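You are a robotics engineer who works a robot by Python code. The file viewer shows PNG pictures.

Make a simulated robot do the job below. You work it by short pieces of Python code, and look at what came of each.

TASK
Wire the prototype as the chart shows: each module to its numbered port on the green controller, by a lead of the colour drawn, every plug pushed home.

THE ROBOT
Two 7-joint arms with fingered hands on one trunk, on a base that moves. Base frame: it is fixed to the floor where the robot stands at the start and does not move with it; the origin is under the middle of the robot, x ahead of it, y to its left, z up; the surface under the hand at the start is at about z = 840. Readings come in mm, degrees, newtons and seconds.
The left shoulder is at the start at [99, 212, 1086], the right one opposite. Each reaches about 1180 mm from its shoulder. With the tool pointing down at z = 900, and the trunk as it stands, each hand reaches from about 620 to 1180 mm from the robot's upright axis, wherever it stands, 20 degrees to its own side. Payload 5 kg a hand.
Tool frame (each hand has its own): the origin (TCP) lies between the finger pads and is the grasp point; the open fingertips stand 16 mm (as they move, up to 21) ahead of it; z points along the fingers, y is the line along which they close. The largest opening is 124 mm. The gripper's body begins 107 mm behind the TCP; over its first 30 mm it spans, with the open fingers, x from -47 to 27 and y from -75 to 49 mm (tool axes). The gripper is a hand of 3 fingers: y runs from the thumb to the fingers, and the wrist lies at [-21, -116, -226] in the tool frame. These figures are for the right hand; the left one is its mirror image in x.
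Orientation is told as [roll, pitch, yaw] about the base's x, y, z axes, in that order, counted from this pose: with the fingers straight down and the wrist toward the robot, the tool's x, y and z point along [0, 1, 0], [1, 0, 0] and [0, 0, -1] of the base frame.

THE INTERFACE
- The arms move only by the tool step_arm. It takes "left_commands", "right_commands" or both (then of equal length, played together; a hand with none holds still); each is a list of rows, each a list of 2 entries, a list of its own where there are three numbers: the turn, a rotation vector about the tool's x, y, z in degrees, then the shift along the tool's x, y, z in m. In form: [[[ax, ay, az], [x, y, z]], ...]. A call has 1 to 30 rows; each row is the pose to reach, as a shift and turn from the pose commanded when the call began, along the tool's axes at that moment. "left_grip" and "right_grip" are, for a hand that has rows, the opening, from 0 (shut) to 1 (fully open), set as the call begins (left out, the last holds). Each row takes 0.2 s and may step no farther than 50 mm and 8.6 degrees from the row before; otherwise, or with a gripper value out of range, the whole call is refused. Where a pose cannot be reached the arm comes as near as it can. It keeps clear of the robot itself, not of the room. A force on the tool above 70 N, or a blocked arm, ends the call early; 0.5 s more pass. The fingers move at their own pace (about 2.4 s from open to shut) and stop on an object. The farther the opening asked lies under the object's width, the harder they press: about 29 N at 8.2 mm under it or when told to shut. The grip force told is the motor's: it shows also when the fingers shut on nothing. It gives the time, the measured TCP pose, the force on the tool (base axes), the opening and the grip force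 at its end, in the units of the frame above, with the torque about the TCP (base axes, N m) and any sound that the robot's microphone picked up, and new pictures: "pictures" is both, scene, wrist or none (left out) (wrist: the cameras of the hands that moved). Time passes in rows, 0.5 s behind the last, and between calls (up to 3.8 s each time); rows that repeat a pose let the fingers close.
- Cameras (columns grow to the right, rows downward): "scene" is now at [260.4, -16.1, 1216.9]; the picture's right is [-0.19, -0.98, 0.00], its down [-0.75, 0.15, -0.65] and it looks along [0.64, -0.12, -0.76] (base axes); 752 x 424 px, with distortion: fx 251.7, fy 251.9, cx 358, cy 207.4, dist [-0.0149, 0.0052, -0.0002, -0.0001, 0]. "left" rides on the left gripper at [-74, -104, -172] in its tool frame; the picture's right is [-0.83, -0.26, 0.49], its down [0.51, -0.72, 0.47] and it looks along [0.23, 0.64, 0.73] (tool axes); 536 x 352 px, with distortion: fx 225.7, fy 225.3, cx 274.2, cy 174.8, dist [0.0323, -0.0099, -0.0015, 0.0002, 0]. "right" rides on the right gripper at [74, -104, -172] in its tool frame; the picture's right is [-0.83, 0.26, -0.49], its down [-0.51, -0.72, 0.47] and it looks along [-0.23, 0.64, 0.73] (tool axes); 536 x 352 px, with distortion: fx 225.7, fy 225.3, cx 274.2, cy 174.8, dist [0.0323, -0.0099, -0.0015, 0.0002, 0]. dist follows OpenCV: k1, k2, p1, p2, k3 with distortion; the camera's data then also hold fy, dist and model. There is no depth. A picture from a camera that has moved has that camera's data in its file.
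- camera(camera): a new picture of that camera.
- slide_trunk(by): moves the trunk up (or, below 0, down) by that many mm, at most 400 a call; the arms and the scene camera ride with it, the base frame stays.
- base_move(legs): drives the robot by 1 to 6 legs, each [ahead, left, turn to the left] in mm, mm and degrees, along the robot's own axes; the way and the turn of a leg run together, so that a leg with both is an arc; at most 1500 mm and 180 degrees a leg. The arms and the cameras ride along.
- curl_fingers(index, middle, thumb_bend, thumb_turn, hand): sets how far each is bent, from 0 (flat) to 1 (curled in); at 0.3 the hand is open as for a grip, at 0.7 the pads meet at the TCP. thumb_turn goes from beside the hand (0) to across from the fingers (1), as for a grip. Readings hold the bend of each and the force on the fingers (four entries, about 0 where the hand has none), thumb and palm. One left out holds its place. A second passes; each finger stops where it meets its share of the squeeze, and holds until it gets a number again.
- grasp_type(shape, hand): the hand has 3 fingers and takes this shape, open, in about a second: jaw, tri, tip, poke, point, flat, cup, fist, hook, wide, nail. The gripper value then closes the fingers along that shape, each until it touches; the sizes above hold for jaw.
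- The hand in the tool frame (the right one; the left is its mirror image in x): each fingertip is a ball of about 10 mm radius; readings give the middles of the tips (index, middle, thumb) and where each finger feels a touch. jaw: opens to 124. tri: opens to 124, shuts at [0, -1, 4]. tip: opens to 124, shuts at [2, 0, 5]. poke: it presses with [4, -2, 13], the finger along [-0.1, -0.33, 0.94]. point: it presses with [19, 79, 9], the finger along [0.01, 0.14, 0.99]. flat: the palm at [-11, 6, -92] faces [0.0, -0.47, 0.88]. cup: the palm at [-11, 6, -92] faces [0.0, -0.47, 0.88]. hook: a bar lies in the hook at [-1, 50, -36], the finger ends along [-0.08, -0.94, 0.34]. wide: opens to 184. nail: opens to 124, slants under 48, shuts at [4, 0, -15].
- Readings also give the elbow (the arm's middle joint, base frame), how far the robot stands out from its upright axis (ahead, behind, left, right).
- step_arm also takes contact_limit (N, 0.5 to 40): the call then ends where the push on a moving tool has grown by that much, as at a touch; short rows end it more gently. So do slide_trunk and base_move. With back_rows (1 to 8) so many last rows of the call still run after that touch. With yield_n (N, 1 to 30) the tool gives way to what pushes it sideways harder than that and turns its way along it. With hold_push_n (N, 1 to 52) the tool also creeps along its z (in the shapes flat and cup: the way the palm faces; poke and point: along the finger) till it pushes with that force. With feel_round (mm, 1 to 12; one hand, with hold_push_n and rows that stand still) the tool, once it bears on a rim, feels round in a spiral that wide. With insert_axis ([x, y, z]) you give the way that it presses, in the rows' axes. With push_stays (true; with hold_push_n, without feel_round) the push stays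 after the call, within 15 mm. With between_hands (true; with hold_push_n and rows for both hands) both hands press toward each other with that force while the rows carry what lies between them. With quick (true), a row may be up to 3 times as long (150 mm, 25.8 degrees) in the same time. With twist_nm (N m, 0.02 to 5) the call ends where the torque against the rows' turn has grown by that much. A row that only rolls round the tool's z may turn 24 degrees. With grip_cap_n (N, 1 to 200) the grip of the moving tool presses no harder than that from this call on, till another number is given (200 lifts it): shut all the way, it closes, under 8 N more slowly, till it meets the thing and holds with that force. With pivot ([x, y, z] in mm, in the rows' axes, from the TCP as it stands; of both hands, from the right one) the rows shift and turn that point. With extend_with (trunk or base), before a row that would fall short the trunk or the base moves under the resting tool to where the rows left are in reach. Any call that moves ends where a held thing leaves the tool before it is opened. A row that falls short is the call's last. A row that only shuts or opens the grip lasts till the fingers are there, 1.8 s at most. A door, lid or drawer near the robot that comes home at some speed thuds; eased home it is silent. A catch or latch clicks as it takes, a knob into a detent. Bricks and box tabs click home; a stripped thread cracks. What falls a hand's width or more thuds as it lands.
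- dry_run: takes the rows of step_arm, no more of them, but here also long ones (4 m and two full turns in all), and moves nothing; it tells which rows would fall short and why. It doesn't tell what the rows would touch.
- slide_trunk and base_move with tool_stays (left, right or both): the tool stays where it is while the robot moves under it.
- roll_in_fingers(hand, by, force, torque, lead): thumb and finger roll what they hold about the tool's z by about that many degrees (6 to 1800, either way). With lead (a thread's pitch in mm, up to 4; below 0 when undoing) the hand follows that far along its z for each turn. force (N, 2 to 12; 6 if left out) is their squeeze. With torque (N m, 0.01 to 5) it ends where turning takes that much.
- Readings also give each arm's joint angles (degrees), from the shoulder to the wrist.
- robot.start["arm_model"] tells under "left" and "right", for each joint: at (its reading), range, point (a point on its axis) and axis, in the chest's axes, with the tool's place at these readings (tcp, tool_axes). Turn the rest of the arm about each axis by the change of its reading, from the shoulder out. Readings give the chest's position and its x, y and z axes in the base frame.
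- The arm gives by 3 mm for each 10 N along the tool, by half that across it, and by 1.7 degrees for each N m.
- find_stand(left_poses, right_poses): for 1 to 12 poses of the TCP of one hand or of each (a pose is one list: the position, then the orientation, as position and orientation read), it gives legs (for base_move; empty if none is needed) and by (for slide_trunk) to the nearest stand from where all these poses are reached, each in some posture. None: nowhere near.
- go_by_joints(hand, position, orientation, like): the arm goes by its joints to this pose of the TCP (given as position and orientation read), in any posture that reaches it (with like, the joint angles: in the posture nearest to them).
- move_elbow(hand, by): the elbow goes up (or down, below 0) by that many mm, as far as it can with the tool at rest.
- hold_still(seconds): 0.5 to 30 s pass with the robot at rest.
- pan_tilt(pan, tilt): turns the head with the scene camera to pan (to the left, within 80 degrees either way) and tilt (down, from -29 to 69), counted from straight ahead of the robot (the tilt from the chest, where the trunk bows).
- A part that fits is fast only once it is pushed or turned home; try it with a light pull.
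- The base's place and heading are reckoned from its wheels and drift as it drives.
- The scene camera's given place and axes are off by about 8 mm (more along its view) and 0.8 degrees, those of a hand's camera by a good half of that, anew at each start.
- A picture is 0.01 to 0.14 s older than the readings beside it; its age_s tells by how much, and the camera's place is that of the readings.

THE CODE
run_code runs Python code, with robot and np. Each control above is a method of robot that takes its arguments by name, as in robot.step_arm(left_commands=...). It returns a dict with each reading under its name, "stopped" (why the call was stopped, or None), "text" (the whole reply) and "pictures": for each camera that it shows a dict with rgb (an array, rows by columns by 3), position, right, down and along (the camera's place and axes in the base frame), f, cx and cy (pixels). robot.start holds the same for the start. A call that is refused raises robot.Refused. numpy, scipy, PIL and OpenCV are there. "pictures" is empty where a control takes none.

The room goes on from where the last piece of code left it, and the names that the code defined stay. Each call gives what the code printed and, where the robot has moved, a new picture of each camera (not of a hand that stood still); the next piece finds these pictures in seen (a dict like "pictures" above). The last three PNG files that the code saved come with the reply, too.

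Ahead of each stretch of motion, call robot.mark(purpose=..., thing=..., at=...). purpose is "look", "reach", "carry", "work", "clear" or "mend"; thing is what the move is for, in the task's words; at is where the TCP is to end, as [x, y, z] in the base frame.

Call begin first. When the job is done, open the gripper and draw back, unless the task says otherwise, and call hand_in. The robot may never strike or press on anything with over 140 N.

Request:
begin()

```text
The code runs in /workdir/runs/start0.
clock: 0.0
left_position: [671.5, 220.5, 1138.6]
left_orientation: [0.0, 0.0, 0.0]
left_wrist_force: [-0.1, 0.1, 0.2]
left_ft_torque: [-0.01, 0.01, 0.01]
left_gripper_width: 123.6
left_finger_force: 0.0
left_shape: jaw
left_bend: [0.3, 0.3, 0.3, 0.97]
left_finger forces: [0.0, 0.0, 0.1, 0.0, 0.0, 0.0]
left_fingertips: [[-9.0, 71.8, 4.2], [15.6, 71.2, 4.8], [0.1, -71.9, 1.9]]
left_joint angles: [117.3, 46.6, -38.7, 118.3, 68.5, -115.2, 53.0]
left_elbow: [446.3, 543.1, 1060.6]
right_position: [660.0, -212.8, 1107.4]
right_orientation: [0.0, -0.1, 0.0]
right_wrist_force: [0.3, 0.0, 1.1]
right_ft_torque: [0.0, 0.02, 0.02]
right_gripper_width: 123.7
right_finger_force: 0.1
right_shape: jaw
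right_bend: [0.3, 0.3, 0.3, 0.97]
right_finger forces: [0.0, 0.0, 0.0, 0.1, 0.0, 0.0]
right_fingertips: [[9.3, 71.4, 3.7], [-16.4, 71.7, 5.4], [0.2, -72.2, 1.9]]
right_joint angles: [116.1, 49.3, -41.7, 122.1, -110.9, 111.8, -124.0]
right_elbow: [425.2, -557.8, 1056.5]
trunk travel left (down, up): [-275.0, 288.0]
robot x, y, heading: [0.2, -1.8, 0.0]
stands out: [766.0, 297.0, 639.0, 653.0]
chest position: [83.4, 0.5, 1098.2]
chest axes: [[0.8074, 0.0, -0.59], [0.0, 1.0, 0.0], [0.59, 0.0, 0.8074]]
head pan, tilt: [-11.0, 49.6]
at 0 s; pictures: scene, right, left
```

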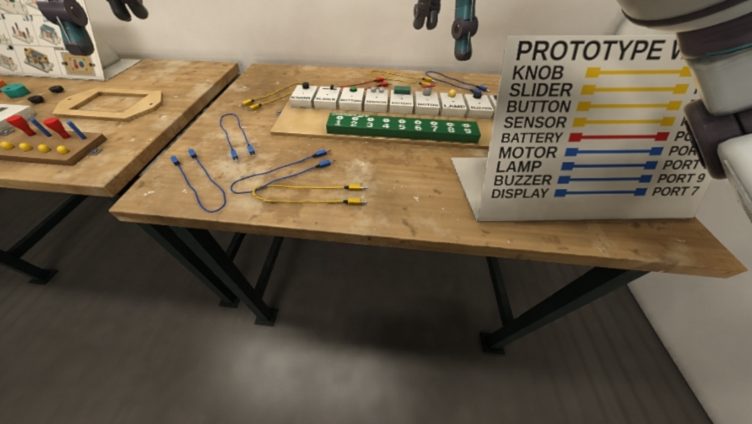

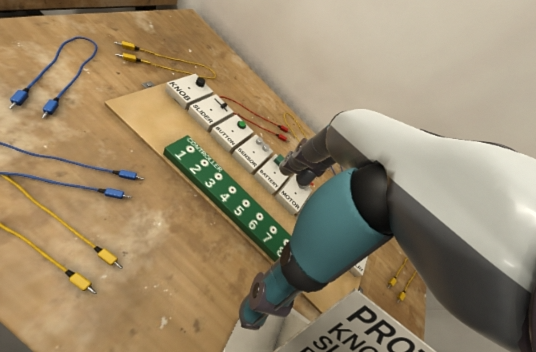

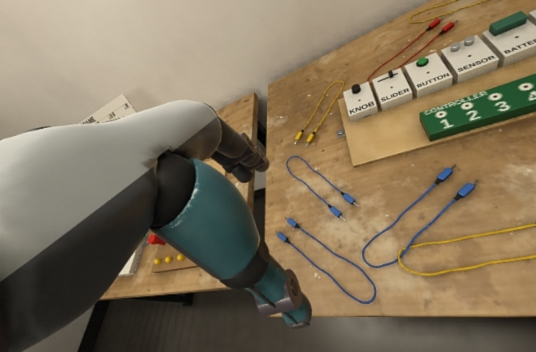

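```python
import cv2, json
from PIL import Image
print(robot.start.keys())
for k,p in robot.start['pictures'].items():
    print(k,{a:(b if a!='rgb' else b.shape) for a,b in p.items()})
print(json.dumps(robot.start['arm_model'],default=lambda o:np.array(o).tolist()))
def save(rgb,name,scale=2,crop=None):
    im=Image.fromarray(np.asarray(rgb).astype(np.uint8))
    if crop: im=im.crop(crop)
    im=im.resize((int(im.width*scale),int(im.height*scale)),Image.LANCZOS)
    im.save(name)
P0=robot.start['pictures']
save(P0['scene']['rgb'],'s.png',2.5)
save(P0['right']['rgb'],'r.png',3)
save(P0['left']['rgb'],'l.png',3)
```

```text
dict_keys(['stopped', 'text', 'clock', 'left_position', 'left_orientation', 'left_wrist_force', 'left_ft_torque', 'left_gripper_width', 'left_finger_force', 'left_shape', 'left_bend', 'left_finger forces', 'left_fingertips', 'left_joint angles', 'left_elbow', 'right_position', 'right_orientation', 'right_wrist_force', 'right_ft_torque', 'right_gripper_width', 'right_finger_force', 'right_shape', 'right_bend', 'right_finger forces', 'right_fingertips', 'right_joint angles', 'right_elbow', 'trunk travel left (down, up)', 'robot x, y, heading', 'stands out', 'chest position', 'chest axes', 'head pan, tilt', 'pictures', 'arm_model'])
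scene {'position': array([ 260.4,  -16.1, 1216.9]), 'right': array([-0.1911, -0.9816,  0.    ]), 'down': array([-0.7473,  0.1455, -0.6484]), 'along': array([ 0.6364, -0.1239, -0.7613]), 'f': 251.7, 'cx': 358.0, 'cy': 207.4, 'fy': 251.9, 'dist': array([-0.0149,  0.0052, -0.0002, -0.0001,  0.    ]), 'model': 'radial', 'age_s': 0.045, 'rgb': (424, 752, 3)}
right {'position': array([ 555.1, -138.9, 1280. ]), 'right': array([ 0.2608, -0.8304,  0.4925]), 'down': array([-0.7214, -0.5065, -0.4723]), 'along': array([ 0.6416, -0.2321, -0.7311]), 'f': 225.7, 'cx': 274.2, 'cy': 174.8, 'fy': 225.3, 'dist': array([ 0.0323, -0.0099, -0.0015,  0.0002,  0.    ]), 'model': 'radial', 'age_s': 0.031, 'rgb': (352, 536, 3)}
left {'position': array([ 565.6,  145.3, 1311.8]), 'right': array([-0.2624, -0.8288, -0.4943]), 'down': array([-0.722 ,  0.5085, -0.4693]), 'along': array([ 0.6403,  0.2336, -0.7318]), 'f': 225.7, 'cx': 274.2, 'cy': 174.8, 'fy': 225.3, 'dist': array([ 0.0323, -0.0099, -0.0015,  0.0002,  0.    ]), 'model': 'radial', 'age_s': 0.044, 'rgb': (352, 536, 3)}
{"left": {"at": [117.26, 46.61, -38.68, 118.33, 68.53, -115.17, 52.99], "range": [[-66.0, 170.0], [-23.0, 147.0], [-147.0, 147.0], [2.0, 144.0], [-164.0, 164.0], [-115.0, 115.0], [-172.0, 172.0]], "point": [[20.0, 127.9, 0.0], [20.0, 211.7, 0.0], [107.6, 316.0, 45.2], [313.8, 544.0, 182.9], [298.7, 457.5, 299.3], [223.8, 240.5, 492.9], [276.5, 240.5, 477.0]], "axis": [[0.0, -1.0, 0.0], [-0.4581, 0.0, 0.8889], [-0.6106, -0.7267, -0.3147], [0.7906, -0.5363, -0.2957], [0.2491, 0.7227, -0.6447], [-0.2312, -0.602, -0.7643], [-0.9571, -0.0001, 0.2896]], "slides": [false, false, false, false, false, false, false], "tcp": [450.4, 219.1, 379.2], "tool_axes": [[-0.0001, 1.0, 0.0], [0.8073, 0.0001, 0.5901], [0.5901, 0.0, -0.8073]]}, "right":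 {"at": [116.11, 49.34, -41.67, 122.06, -110.87, 111.79, -124.01], "range": [[-66.0, 170.0], [-23.0, 147.0], [-147.0, 147.0], [2.0, 144.0], [-164.0, 164.0], [-115.0, 115.0], [-172.0, 172.0]], "point": [[20.0, -128.0, 0.0], [20.0, -211.7, 0.0], [104.0, -320.6, 41.2], [304.3, -559.1, 169.2], [295.5, -465.2, 280.4], [233.8, -234.0, 461.9], [286.4, -234.0, 446.0]], "axis": [[0.0, -1.0, 0.0], [0.4401, 0.0, -0.8979], [0.585, -0.7586, 0.2868], [-0.8015, -0.4867, 0.3475], [-0.2055, 0.7698, 0.6043], [-0.2393, 0.5593, -0.7937], [0.9574, -0.0001, -0.2887]], "slides": [false, false, false, false, false, false, false], "tcp": [460.4, -212.7, 348.4], "tool_axes": [[0.0001, 1.0, -0.0001], [0.8068, 0.0, 0.5909], [0.5909, -0.0001, -0.8068]]}}
at 0 s; pictures: s.png, r.png, l.png
```

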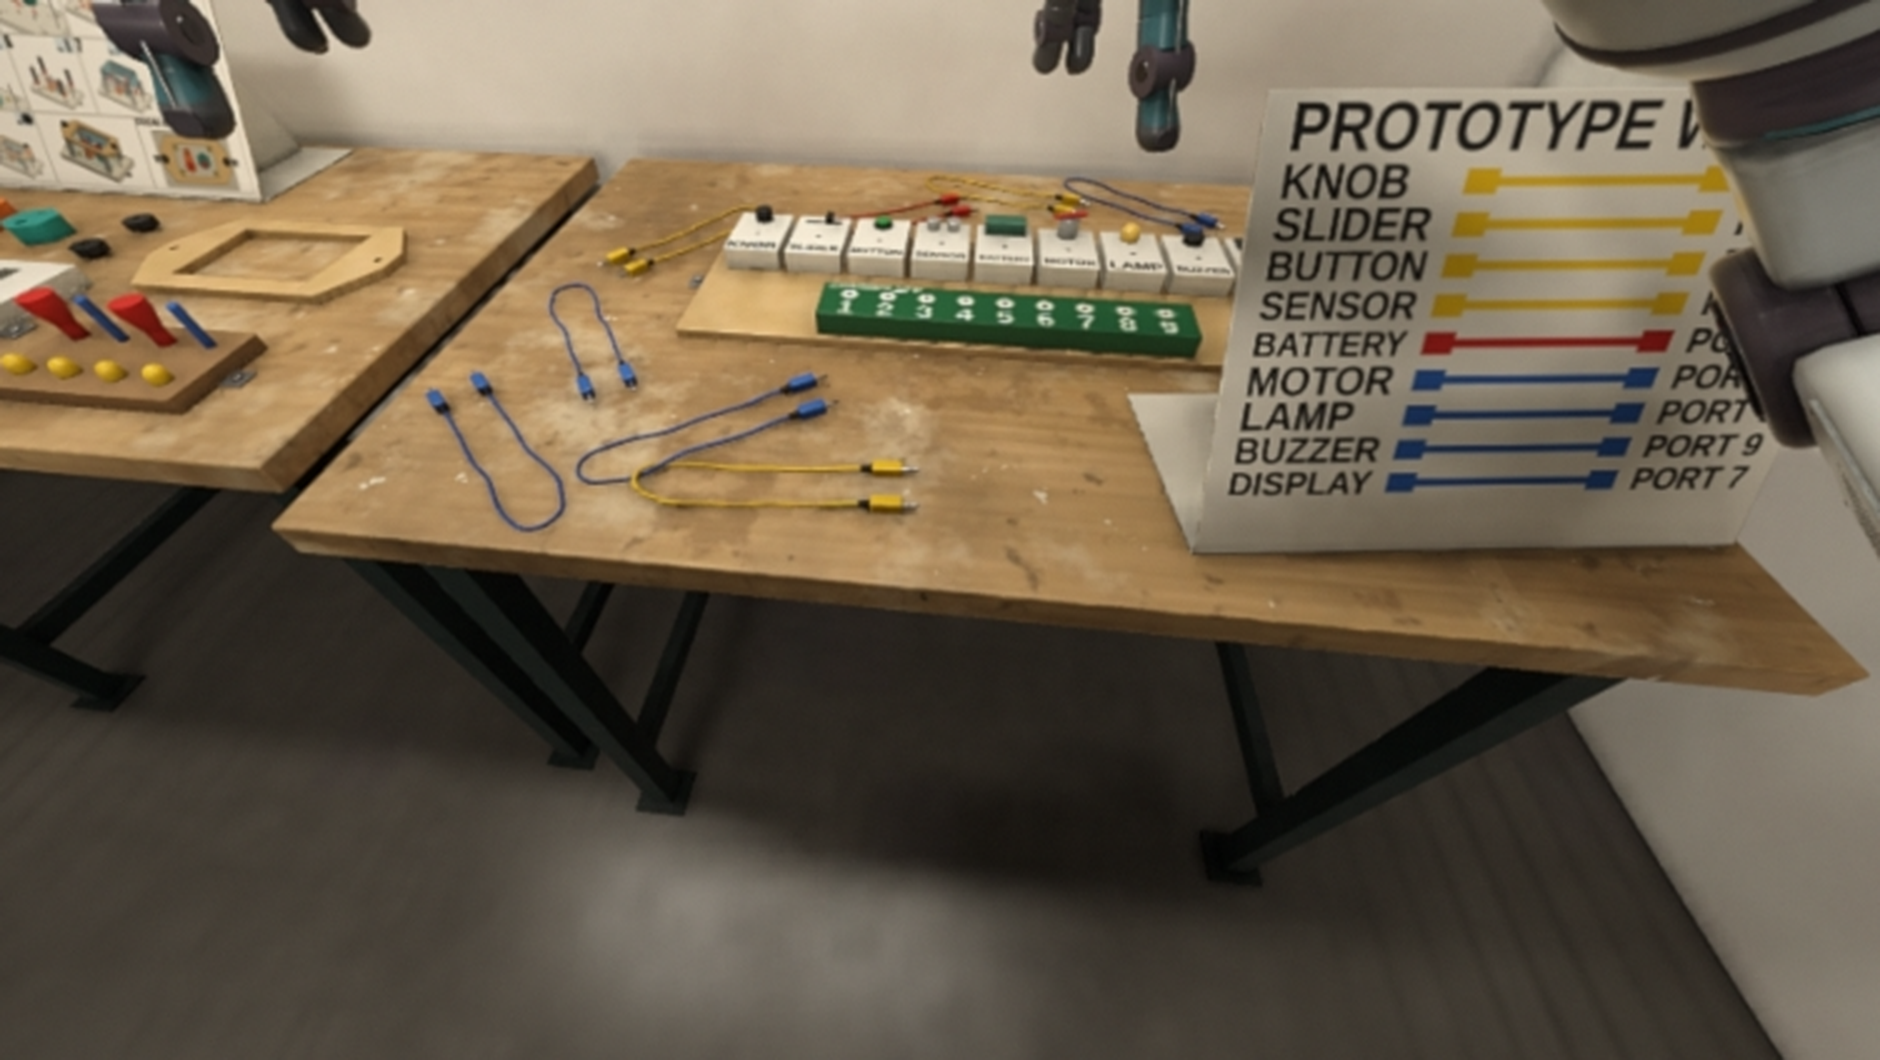

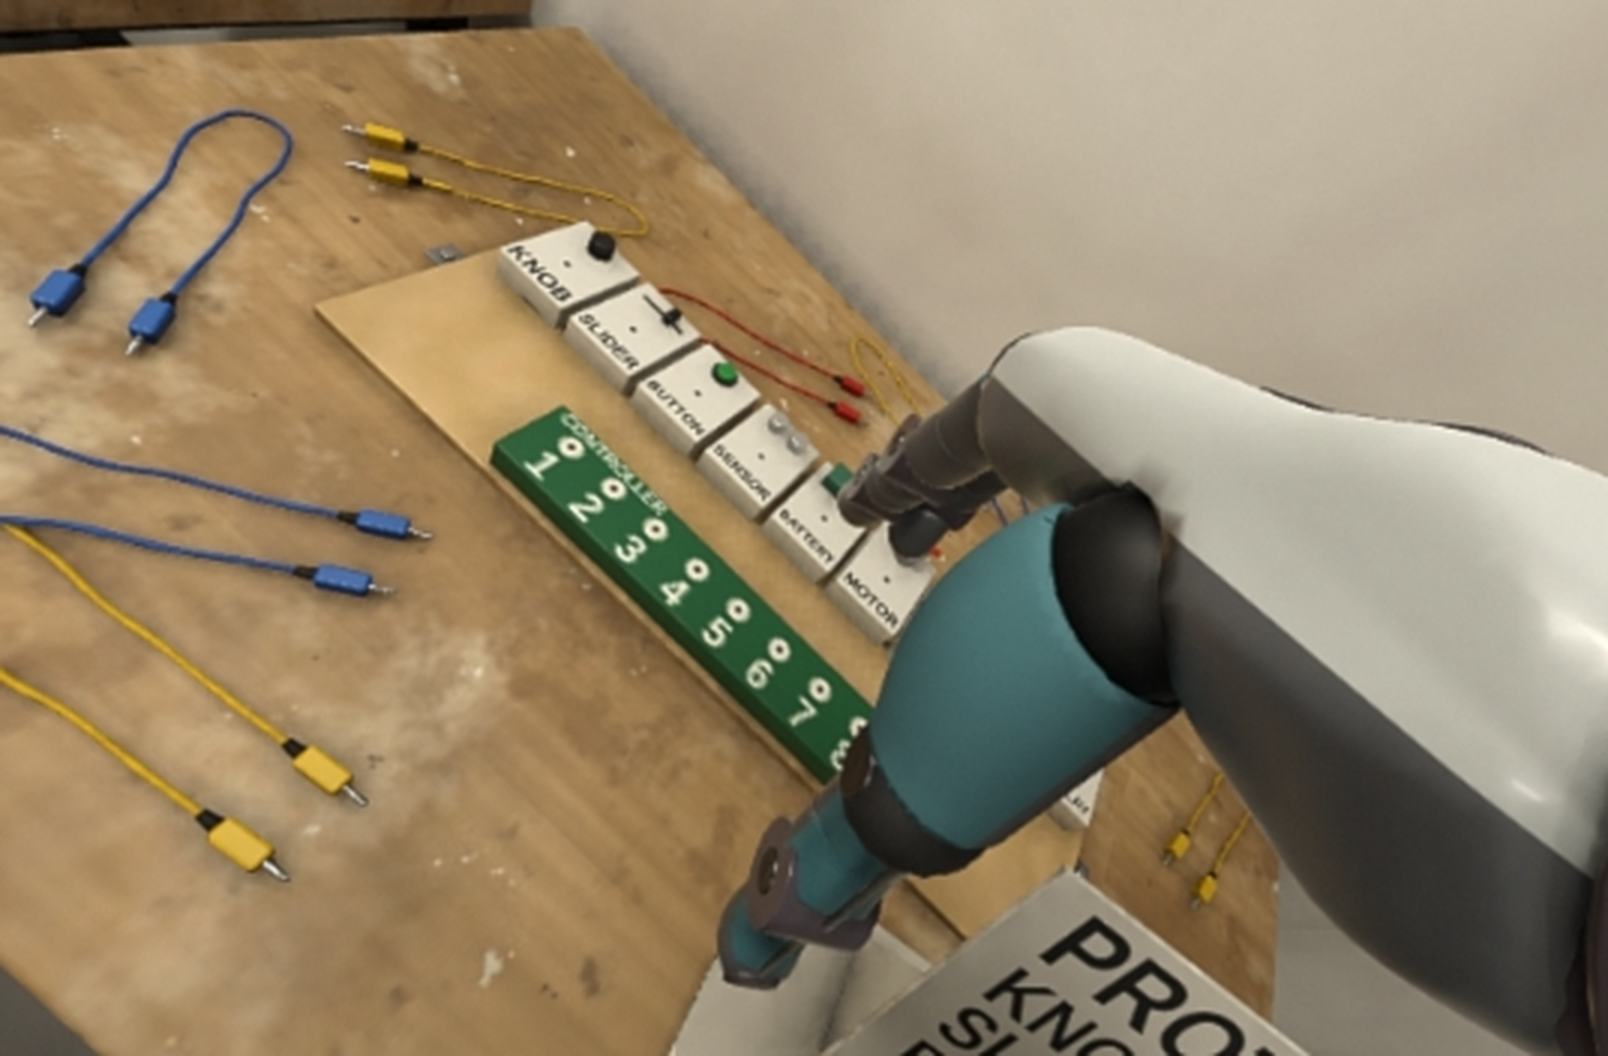

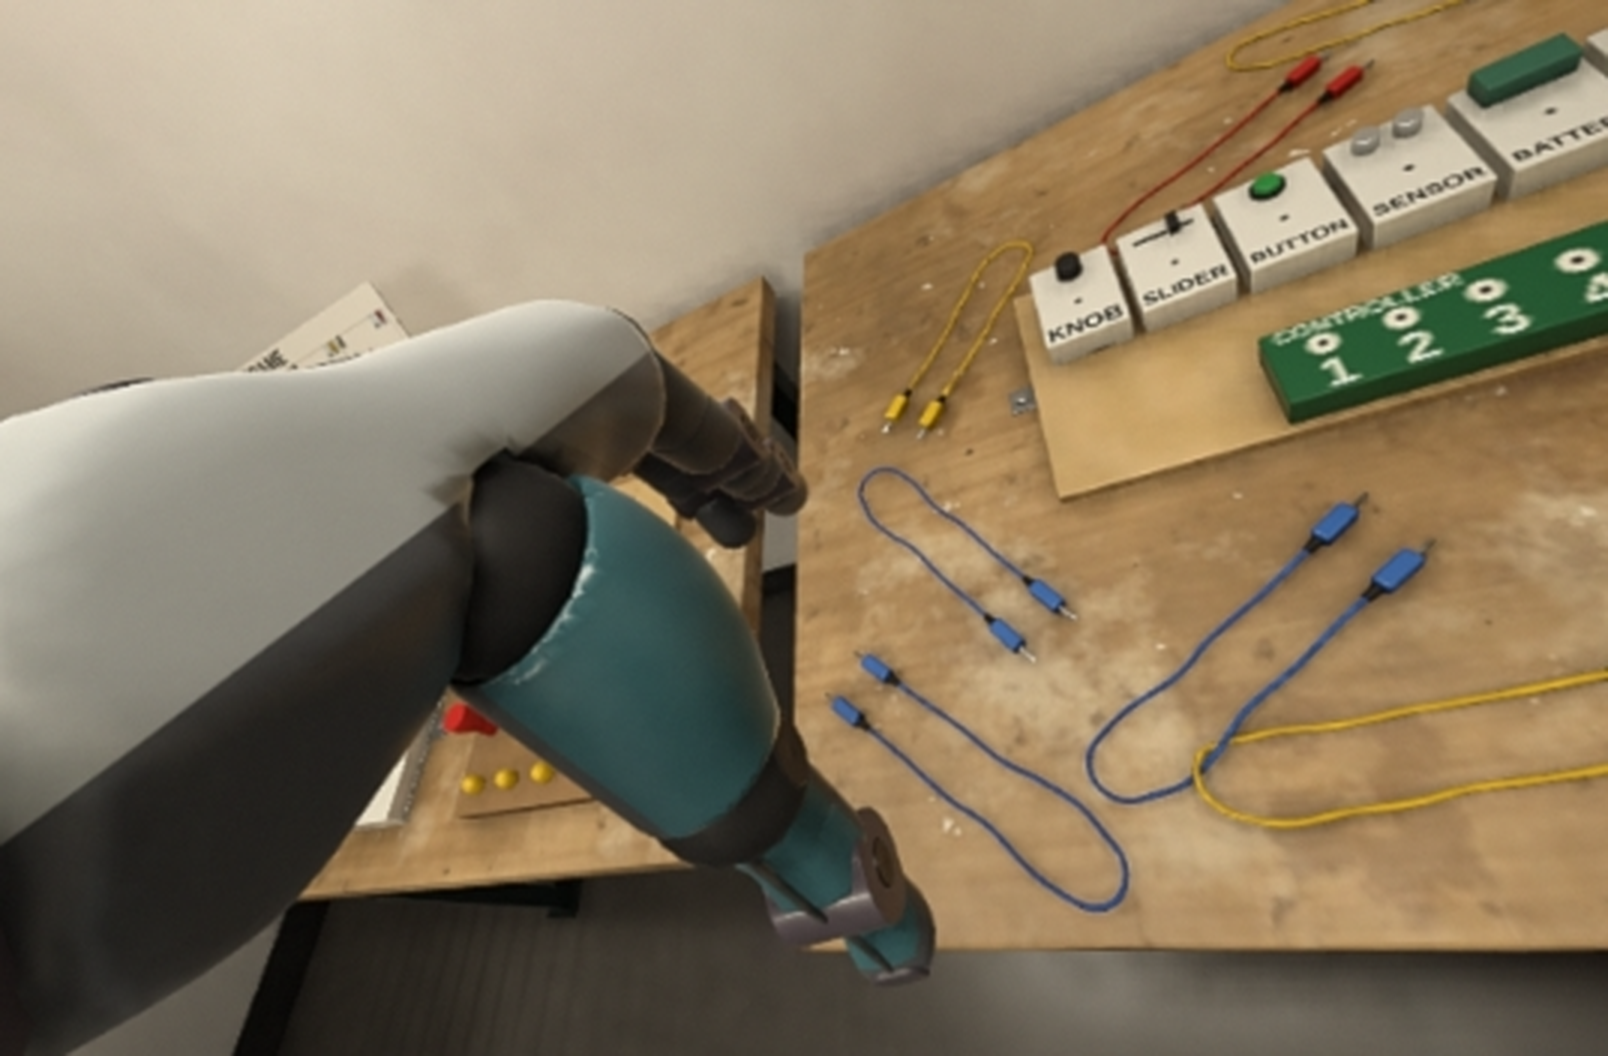

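```python
from scipy.spatial.transform import Rotation as Rot
def camK(p): return np.array([[p['f'],0,p['cx']],[0,p['fy'],p['cy']],[0,0,1.]])
def camR(p): return np.array([p['right'],p['down'],p['along']],float)  # rows
def proj(p,X):
    X=np.atleast_2d(np.asarray(X,float))
    Xc=(X-np.asarray(p['position']))@camR(p).T
    x=Xc[:,0]/Xc[:,2]; y=Xc[:,1]/Xc[:,2]
    k1,k2,p1,p2,k3=p['dist']; r2=x*x+y*y
    d=1+k1*r2+k2*r2**2+k3*r2**3
    xd=x*d+2*p1*x*y+p2*(r2+2*x*x); yd=y*d+p1*(r2+2*y*y)+2*p2*x*y
    uv=np.c_[p['f']*xd+p['cx'],p['fy']*yd+p['cy']]
    uv[(Xc[:,2]<=1)|(r2>4)]=-1e4
    return uv
def ray(p,uv):
    uv=np.atleast_2d(np.asarray(uv,float))
    n=cv2.undistortPoints(uv.reshape(-1,1,2),camK(p),np.asarray(p['dist'],float)).reshape(-1,2)
    d=np.c_[n,np.ones(len(n))]@camR(p)
    return d/np.linalg.norm(d,axis=1)[:,None]
def onz(p,uv,z):
    d=ray(p,uv); o=np.asarray(p['position'])
    return o+d*((z-o[2])/d[:,2])[:,None]
def tri(obs):
    A=np.zeros((3,3));b=np.zeros(3)
    for p,uv in obs:
        d=ray(p,uv)[0];M=np.eye(3)-np.outer(d,d);A+=M;b+=M@np.asarray(p['position'])
    X=np.linalg.solve(A,b)
    return X,[np.round(proj(p,X)[0]-np.asarray(uv),1) for p,uv in obs]
from PIL import ImageDraw
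def topmap(p,z,xr,yr,s=1.5,name=None,grid=50):
    xs=np.arange(xr[1],xr[0],-1/s); ys=np.arange(yr[1],yr[0],-1/s)
    X,Y=np.meshgrid(xs,ys,indexing='ij')
    uv=proj(p,np.c_[X.ravel(),Y.ravel(),np.full(X.size,z)]).astype(np.float32)
    out=cv2.remap(np.asarray(p['rgb']).astype(np.uint8),uv[:,0].reshape(X.shape),uv[:,1].reshape(X.shape),cv2.INTER_CUBIC)
    im=Image.fromarray(out); dr=ImageDraw.Draw(im,'RGBA')
    if grid:
        for x in np.arange(np.ceil(xr[0]/grid)*grid,xr[1],grid):
            v=(xr[1]-x)*s; dr.line([(0,v),(im.width,v)],fill=(255,255,255,70)); dr.text((2,v-11),str(int(x)),fill=(0,255,255,255))
        for y in np.arange(np.ceil(yr[0]/grid)*grid,yr[1],grid):
            u=(yr[1]-y)*s; dr.line([(u,0),(u,im.height)],fill=(255,255,255,70)); dr.text((u+2,2),str(int(y)),fill=(0,255,255,255))
    if name: im.save(name)
    return im
for k in P0: topmap(P0[k],840,(400,1150),(-750,450),1.4,'m_%s.png'%k)
```

```text
at 0 s; pictures: m_scene.png, m_right.png, m_left.png
```

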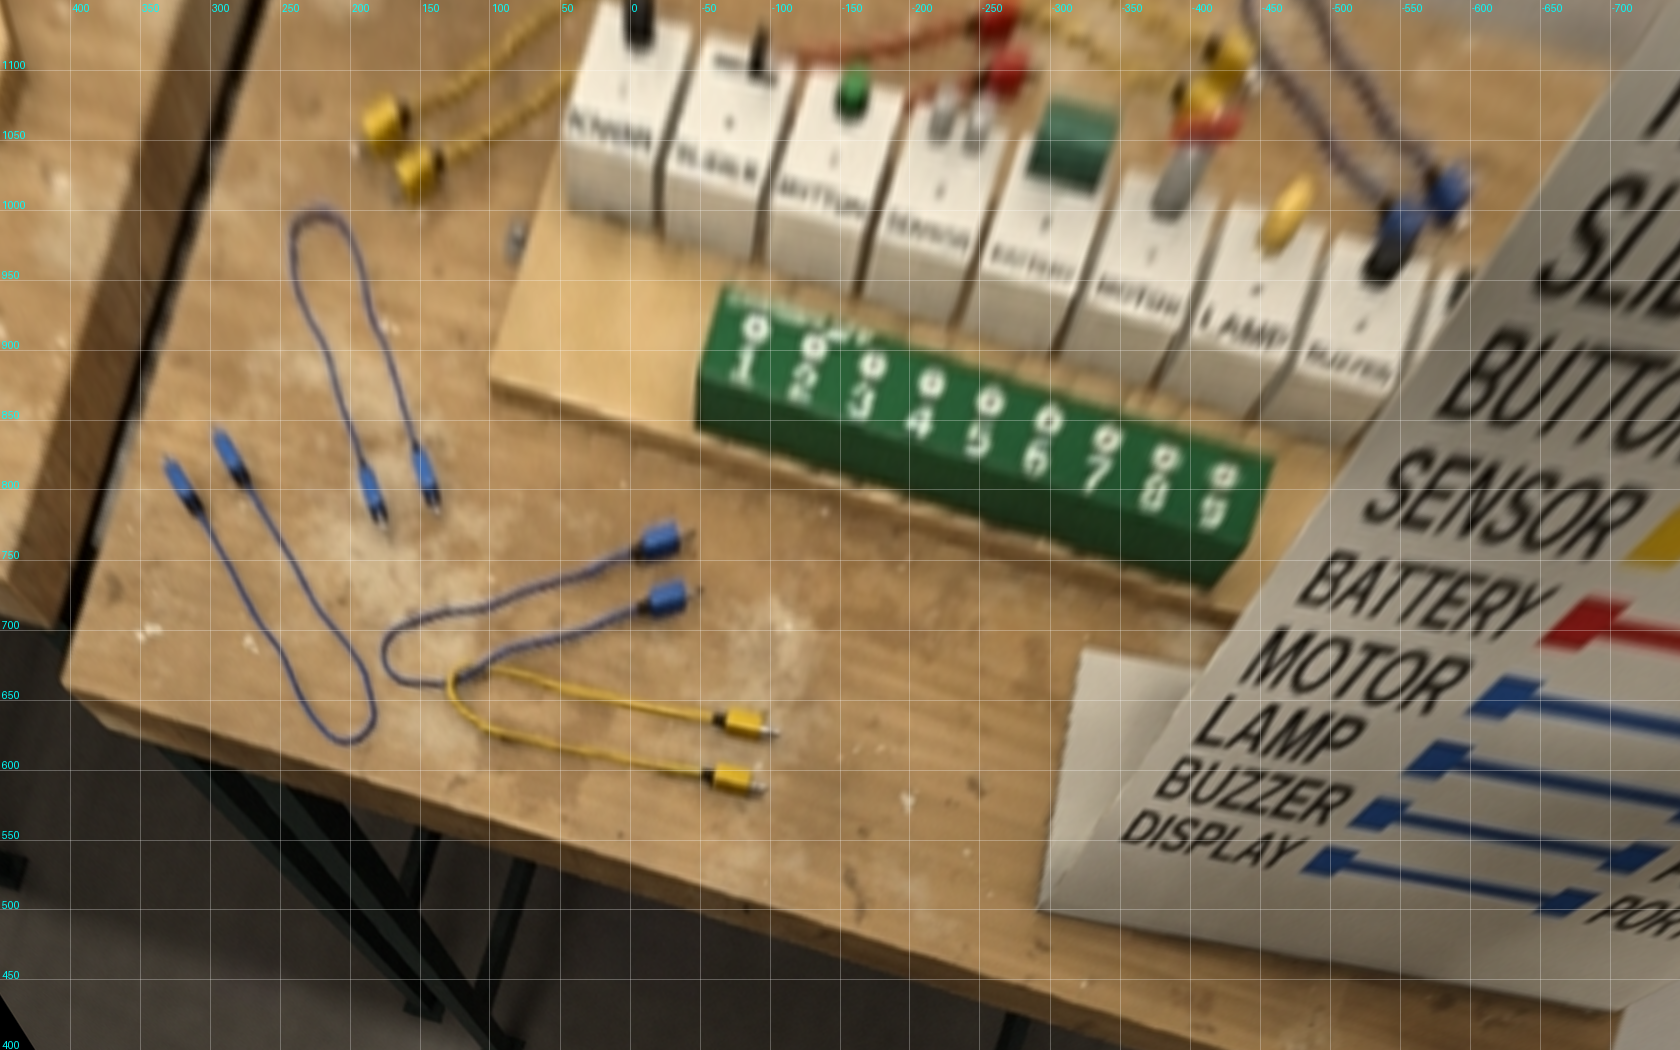

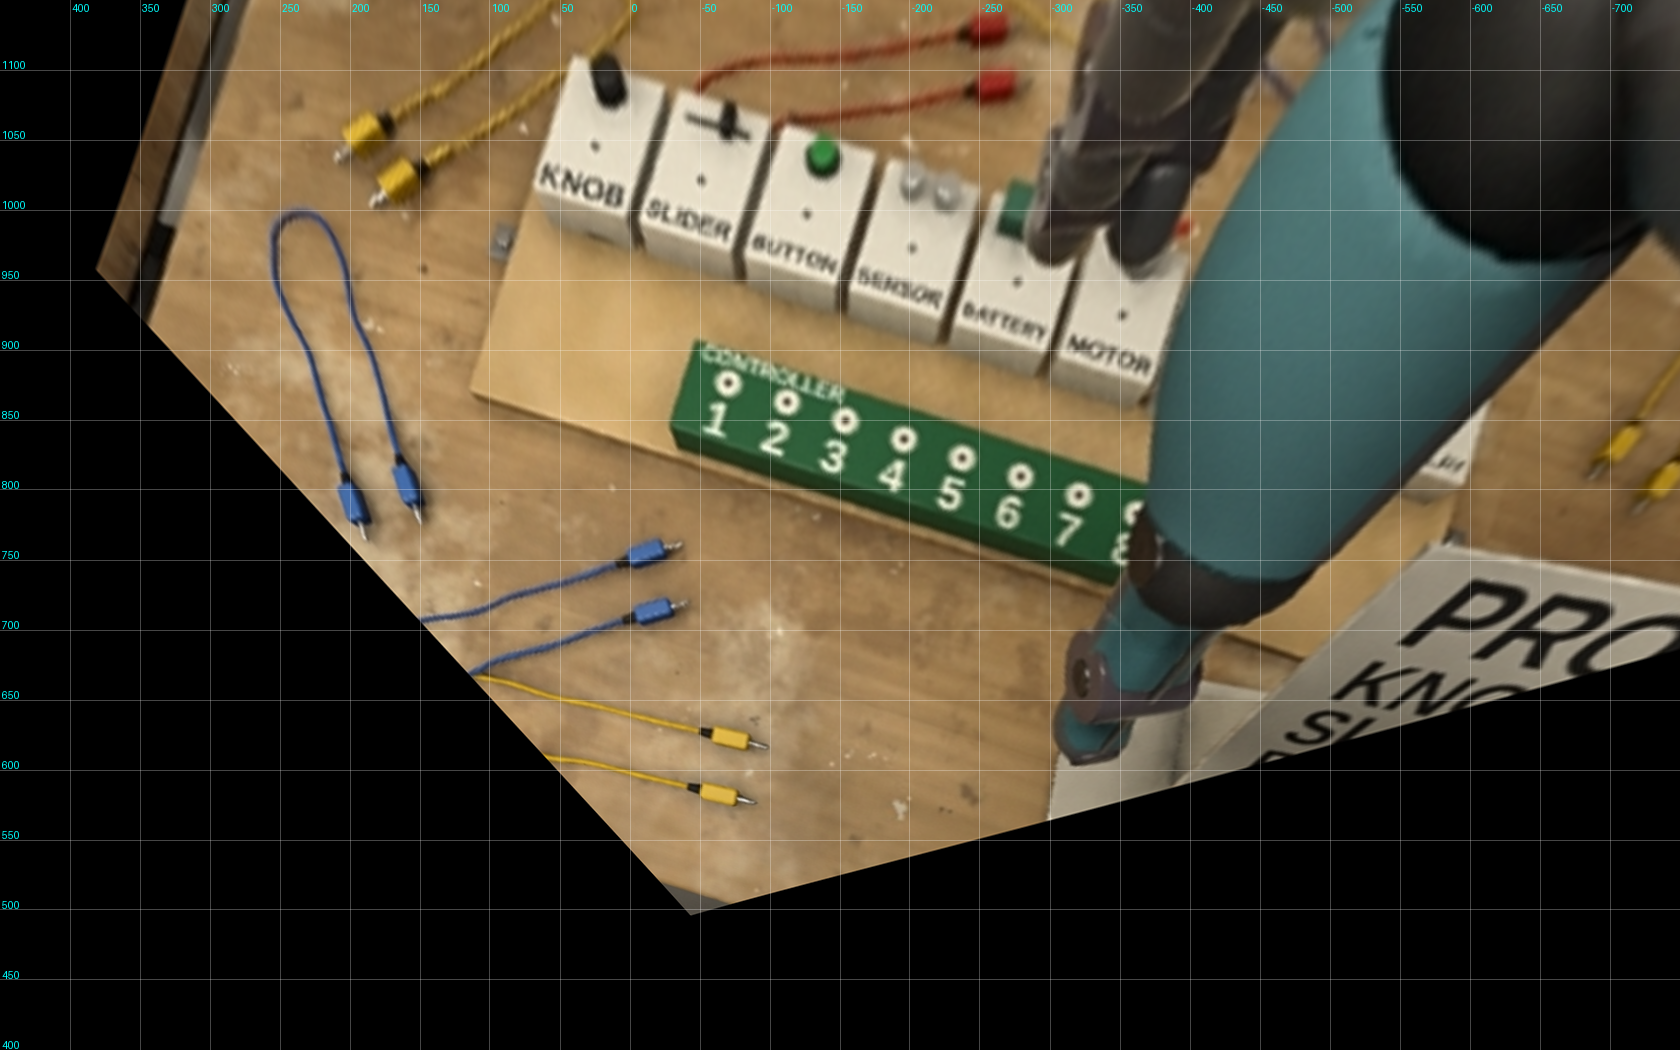

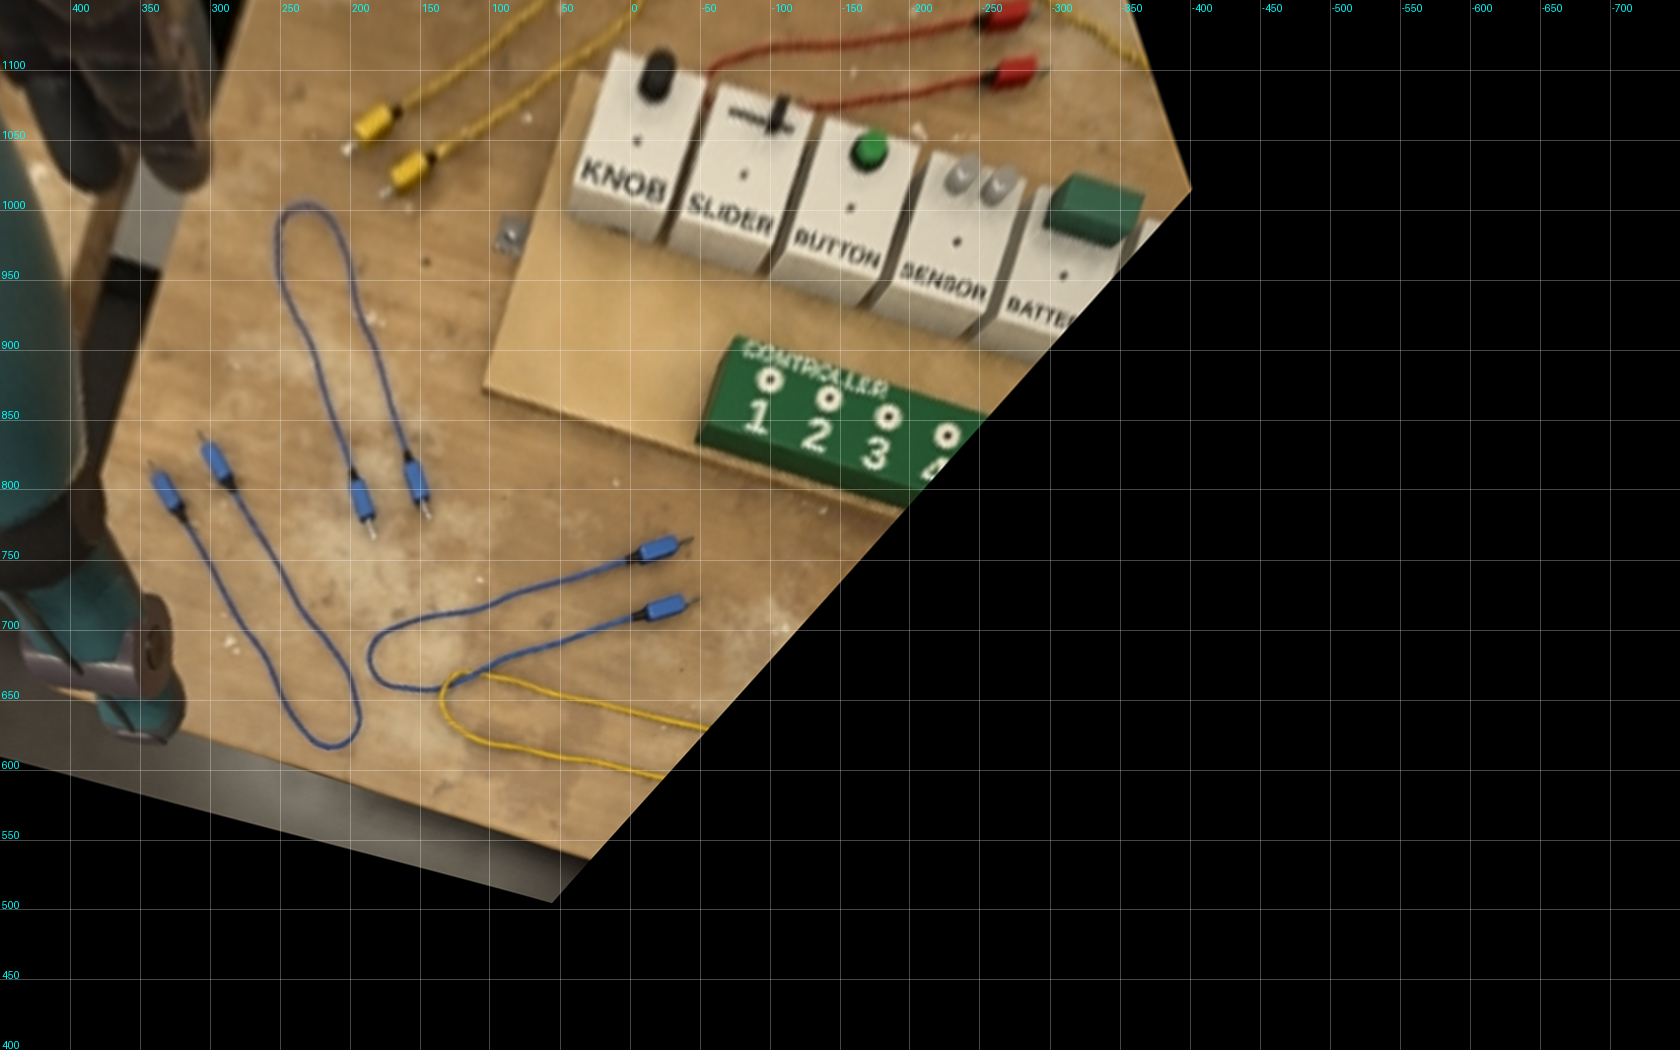

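```python
def stack(pic_name,n=8):
    ims=[];
    for i in range(n):
        r=robot.camera(camera=pic_name)
        p=r['pictures'][pic_name]; ims.append(np.asarray(p['rgb']).astype(np.float32))
    q=dict(p); q['rgb']=np.clip(np.mean(ims,0),0,255).astype(np.uint8); q['rgbf']=np.mean(ims,0)
    return q
r=robot.camera(camera='right'); print(r.keys()); print(r['text'])
S0={k:stack(k,4) for k in ['right','left','scene']}
save(S0['right']['rgb'],'a.png',10,(50,230,150,310))
save(S0['right']['rgb'],'b.png',8,(0,70,160,210))
save(S0['left']['rgb'],'c.png',8,(310,150,490,235))
```

```text
dict_keys(['stopped', 'text', 'taken', 'pictures'])
taken
at 0 s; pictures: a.png, b.png, c.png
```

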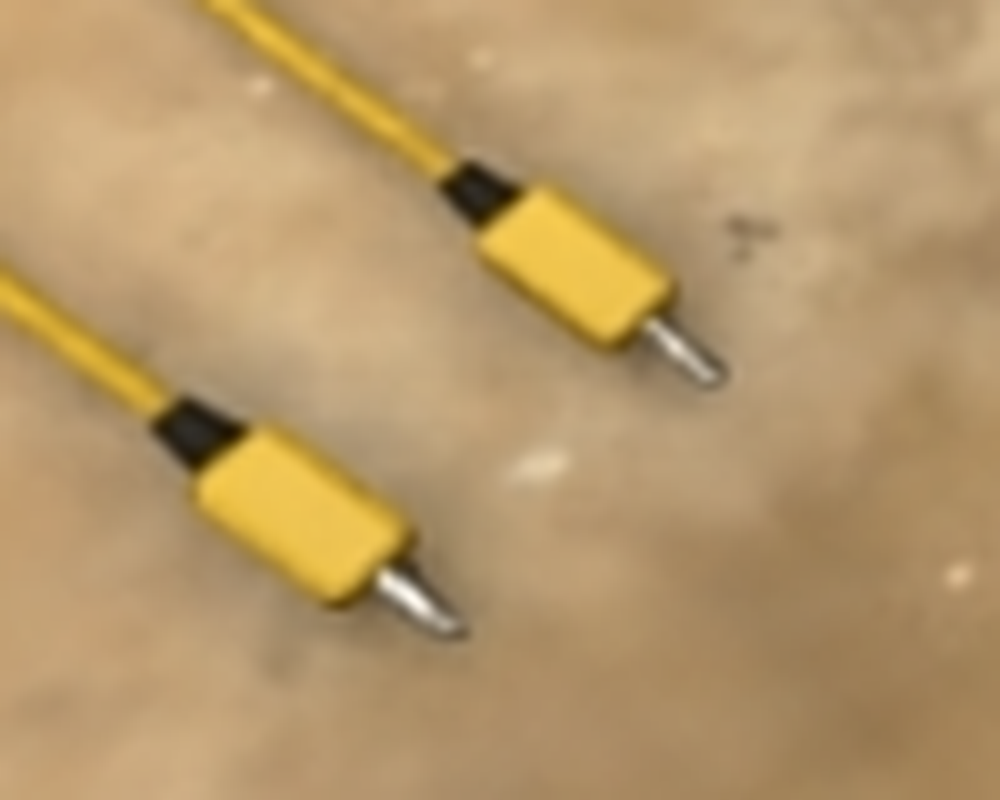

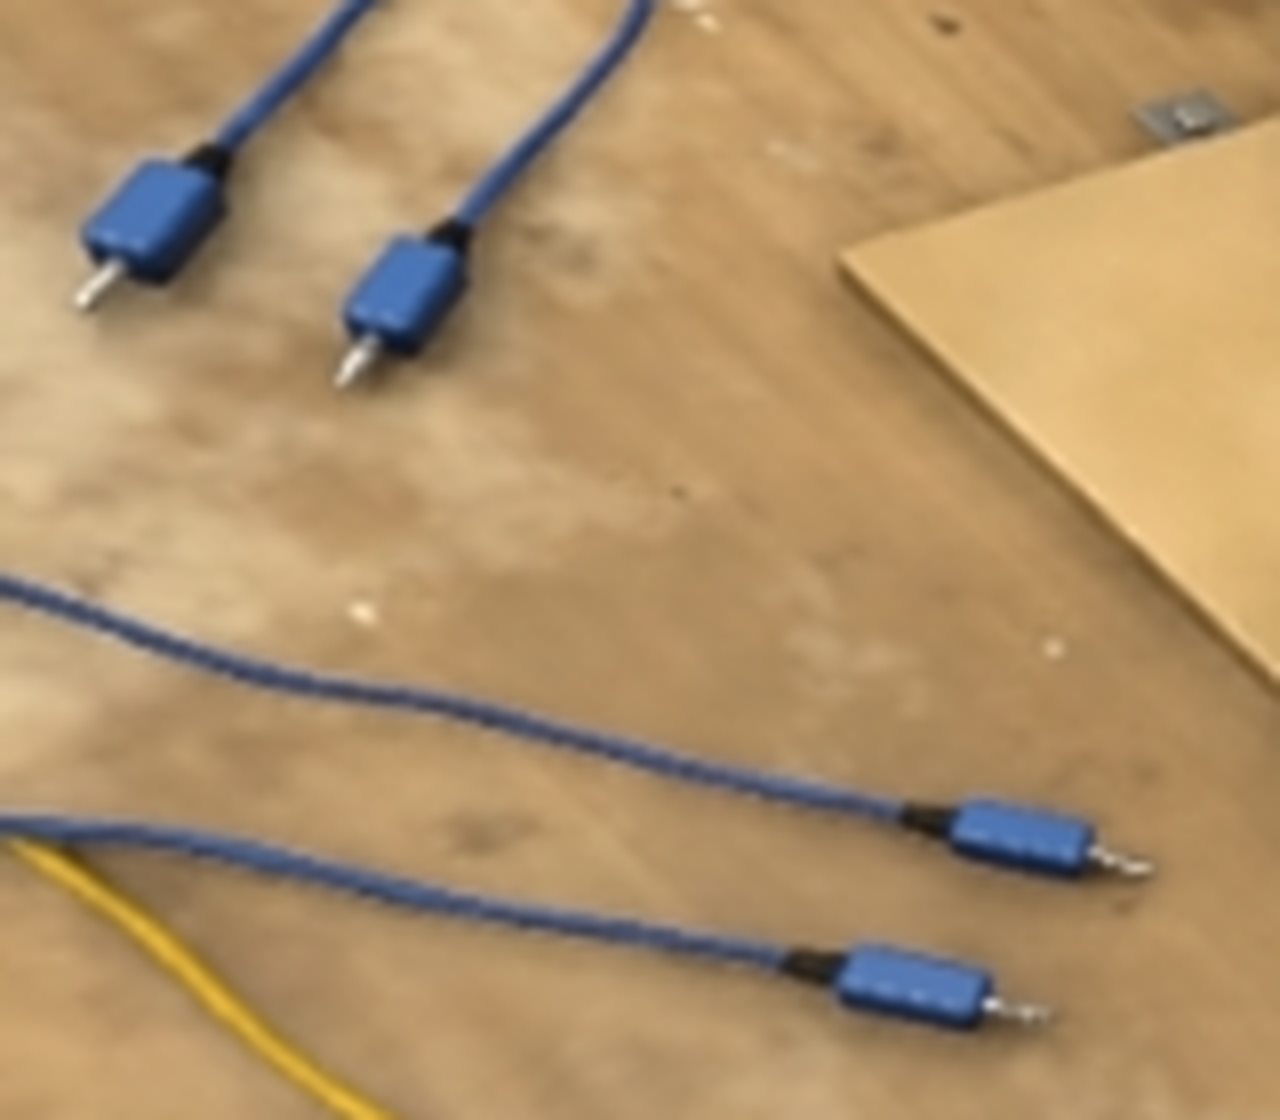

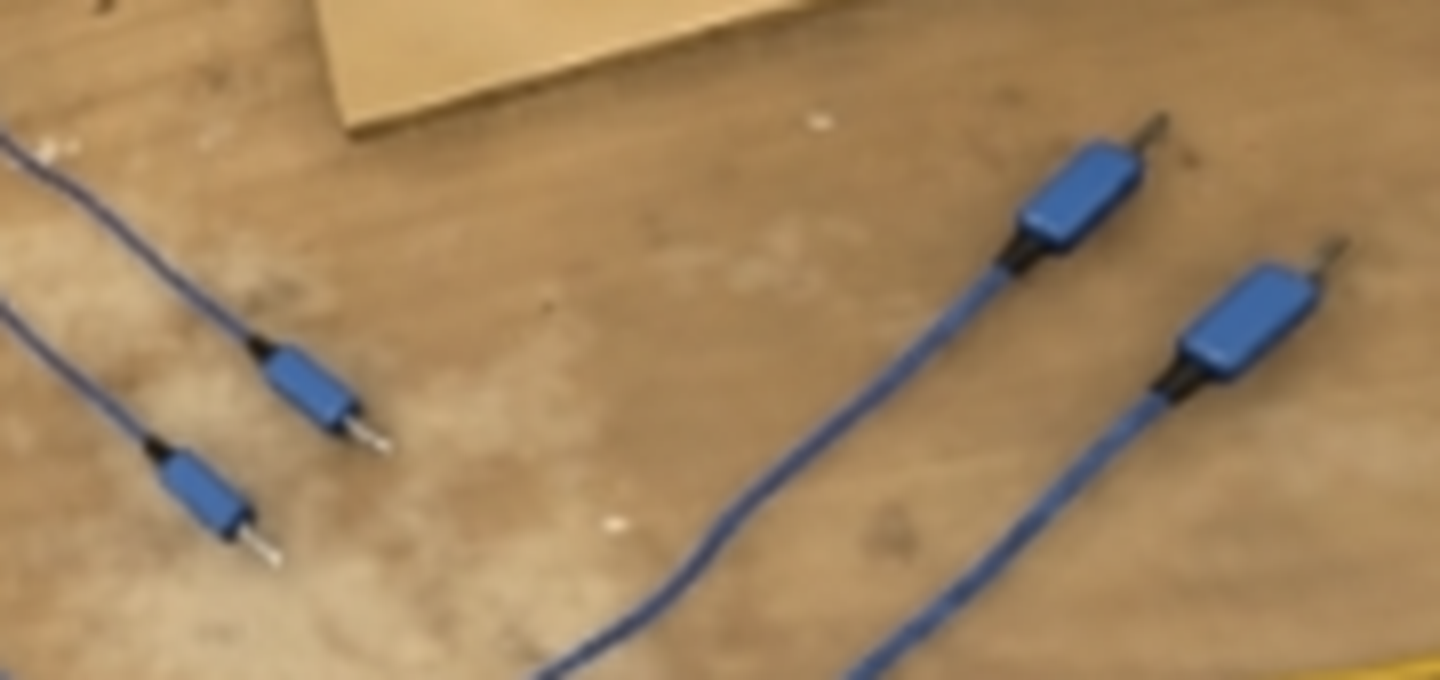

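```python
def gray(p): 
    return cv2.cvtColor(np.asarray(p.get('rgbf',p['rgb'])).astype(np.float32),cv2.COLOR_RGB2GRAY)
def darkspot(p,uv,r=2):
    g=gray(p); 
    u,v=int(round(uv[0])),int(round(uv[1]))
    w=g[v-r:v+r+1,u-r:u+r+1]; j,i=np.unravel_index(np.argmin(w),w.shape); u+=i-r; v+=j-r
    w=g[v-1:v+2,u-1:u+2]; 
    du=0.5*(w[1,0]-w[1,2])/(w[1,0]+w[1,2]-2*w[1,1]); dv=0.5*(w[0,1]-w[2,1])/(w[0,1]+w[2,1]-2*w[1,1])
    return np.array([u+du,v+dv])
def q(x,y,s): return np.array([(x+.5)/s-.5,(y+.5)/s-.5])
R_,L_,S_=S0['right'],S0['left'],S0['scene']
portsR=[(571,447),(613,488),(655,529),(697,569),(738,609),(779,649),(820,689)]
portsL=[(1323,343),(1402,317),(1486,290),(1577,260)]
portsS=[(849,294),(888,296),(926,298),(965,301),(1005,303),(1045,306),(1085,308),(1126,311),(1166,314)]
modR=[(567,264),(632,328),(697,393),(761,456),(824,518),(886,579)]
modL=[(1078,300),(1175,261),(1284,217),(1409,167),(1551,111)]
modS=[(757,232),(817,235),(879,238),(942,241),(1005,245),(1069,248),(1134,251),(1199,256)]
for nm,(a,b,c) in dict(port=(portsR,portsL,portsS),mod=(modR,modL,modS)).items():
    for i in range(len(b)):
        ur=darkspot(R_,q(*a[i],3),1); ul=darkspot(L_,q(*b[i],3),1); us=q(*c[i],2.5)
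        print(nm,i+1,*[np.round(x,1) for x in tri([(R_,ur),(L_,ul)])], np.round(tri([(R_,ur),(L_,ul),(S_,us)])[0],1))
# table marks
for a,b in [((137,440),(1237,495)),((355,218),(969,451)),((570,152),(983,310))]:
    print(tri([(R_,q(*a,3)),(L_,q(*b,3))]))
print('board corner',tri([(R_,q(317,306,3)),(L_,q(1060,494,3))]))
print('chart top-left',tri([(R_,q(1075,871,3)),(S_,q(1270,90,2.5))]))
print('chart base',onz(S_,[q(1193,552,2.5),q(1735,545,2.5),q(1128,396,2.5)],840))
print('table corners',onz(S_,[q(272,525,2.5),q(1868,675,2.5),q(632,158,2.5),q(1245,186,2.5)],840))
print(onz(R_,[q(580,28,3),q(960,400,3),q(1278,870,3),q(1272,1010,3)],840), onz(L_,[q(805,255,3),q(1290,0,3)],840))
topmap(S_,845,(700,1300),(-900,300),1.4,'a.png')
topmap(R_,845,(600,1300),(-1000,300),1.3,'b.png')
```

```text
port 1 [848.3 -76.8 882.7] [[ 0.6 -0.8]
 [ 0.5  0.9]] [850.4 -79.1 878.5]
port 2 [ 835.1 -114.5  884.4] [[ 0.7 -0.9]
 [ 0.7  1.1]] [ 837.5 -117.2  879.5]
port 3 [ 822.8 -152.4  884.6] [[ 0.7 -0.9]
 [ 0.7  1.1]] [ 824.9 -154.9  880.2]
port 4 [ 810.1 -189.8  885.6] [[ 0.6 -0.9]
 [ 0.7  1.1]] [ 812.6 -192.7  880.1]
mod 1 [1002.8    9.3  881.9] [[ 0.6 -0.9]
 [ 0.5  0.9]] [1005.1    7.3  879.1]
mod 2 [979.1 -58.8 883.8] [[ 0.6 -0.9]
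 [ 0.5  1. ]] [982.  -60.9 880.2]
mod 3 [ 956.9 -127.7  884.2] [[ 0.7 -1. ]
 [ 0.6  1.2]] [ 959.6 -130.   880.6]
mod 4 [ 935.1 -195.6  884.2] [[ 0.7 -1. ]
 [ 0.6  1.4]] [ 937.6 -198.5  880.8]
mod 5 [ 911.6 -262.4  886.1] [[ 0.7 -0.9]
 [ 0.6  1.4]] [ 915.1 -266.2  881.3]
(array([711.03588991,  46.76004618, 966.65185653]), [array([ 13. , -18.9]), array([13.9, 14.8])])
(array([957.14116537, 145.59200136, 844.97579625]), [array([ 0.5, -0.6]), array([0.3, 0.6])])
(array([1078.5636031 ,   65.48206891,  891.803857  ]), [array([-5.1,  5.5]), array([-1.9, -6.8])])
board corner (array([864.48508581, 105.18094238, 854.63661741]), [array([ 0.8, -0.9]), array([0.5, 0.9])])
chart top-left (array([ 639.08134579, -315.33972136, 1102.25242993]), [array([-1.8, -1.3]), array([ 1.5, -0.7])])
chart base [[ 500.62268482 -291.73895607  840.        ]
 [ 426.64600068 -704.89449005  840.        ]
 [ 683.76105958 -322.58753021  840.        ]]
table corners [[ 663.41896741  406.1443194   840.        ]
 [ 322.99768738 -674.78339437  840.        ]
 [1378.00131649  184.41824774  840.        ]
 [1101.19055218 -695.91490826  840.        ]]
[[1389.23406464  193.74110843  840.        ]
 [1223.19430343 -385.38490829  840.        ]
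 [ 863.64115199 -846.6925582   840.        ]
 [ 734.06731802 -806.10256525  840.        ]] [[1394.61104565  193.36118873  840.        ]
 [1238.26258918 -325.9547516   840.        ]]
at 0 s; pictures: a.png, b.png
```

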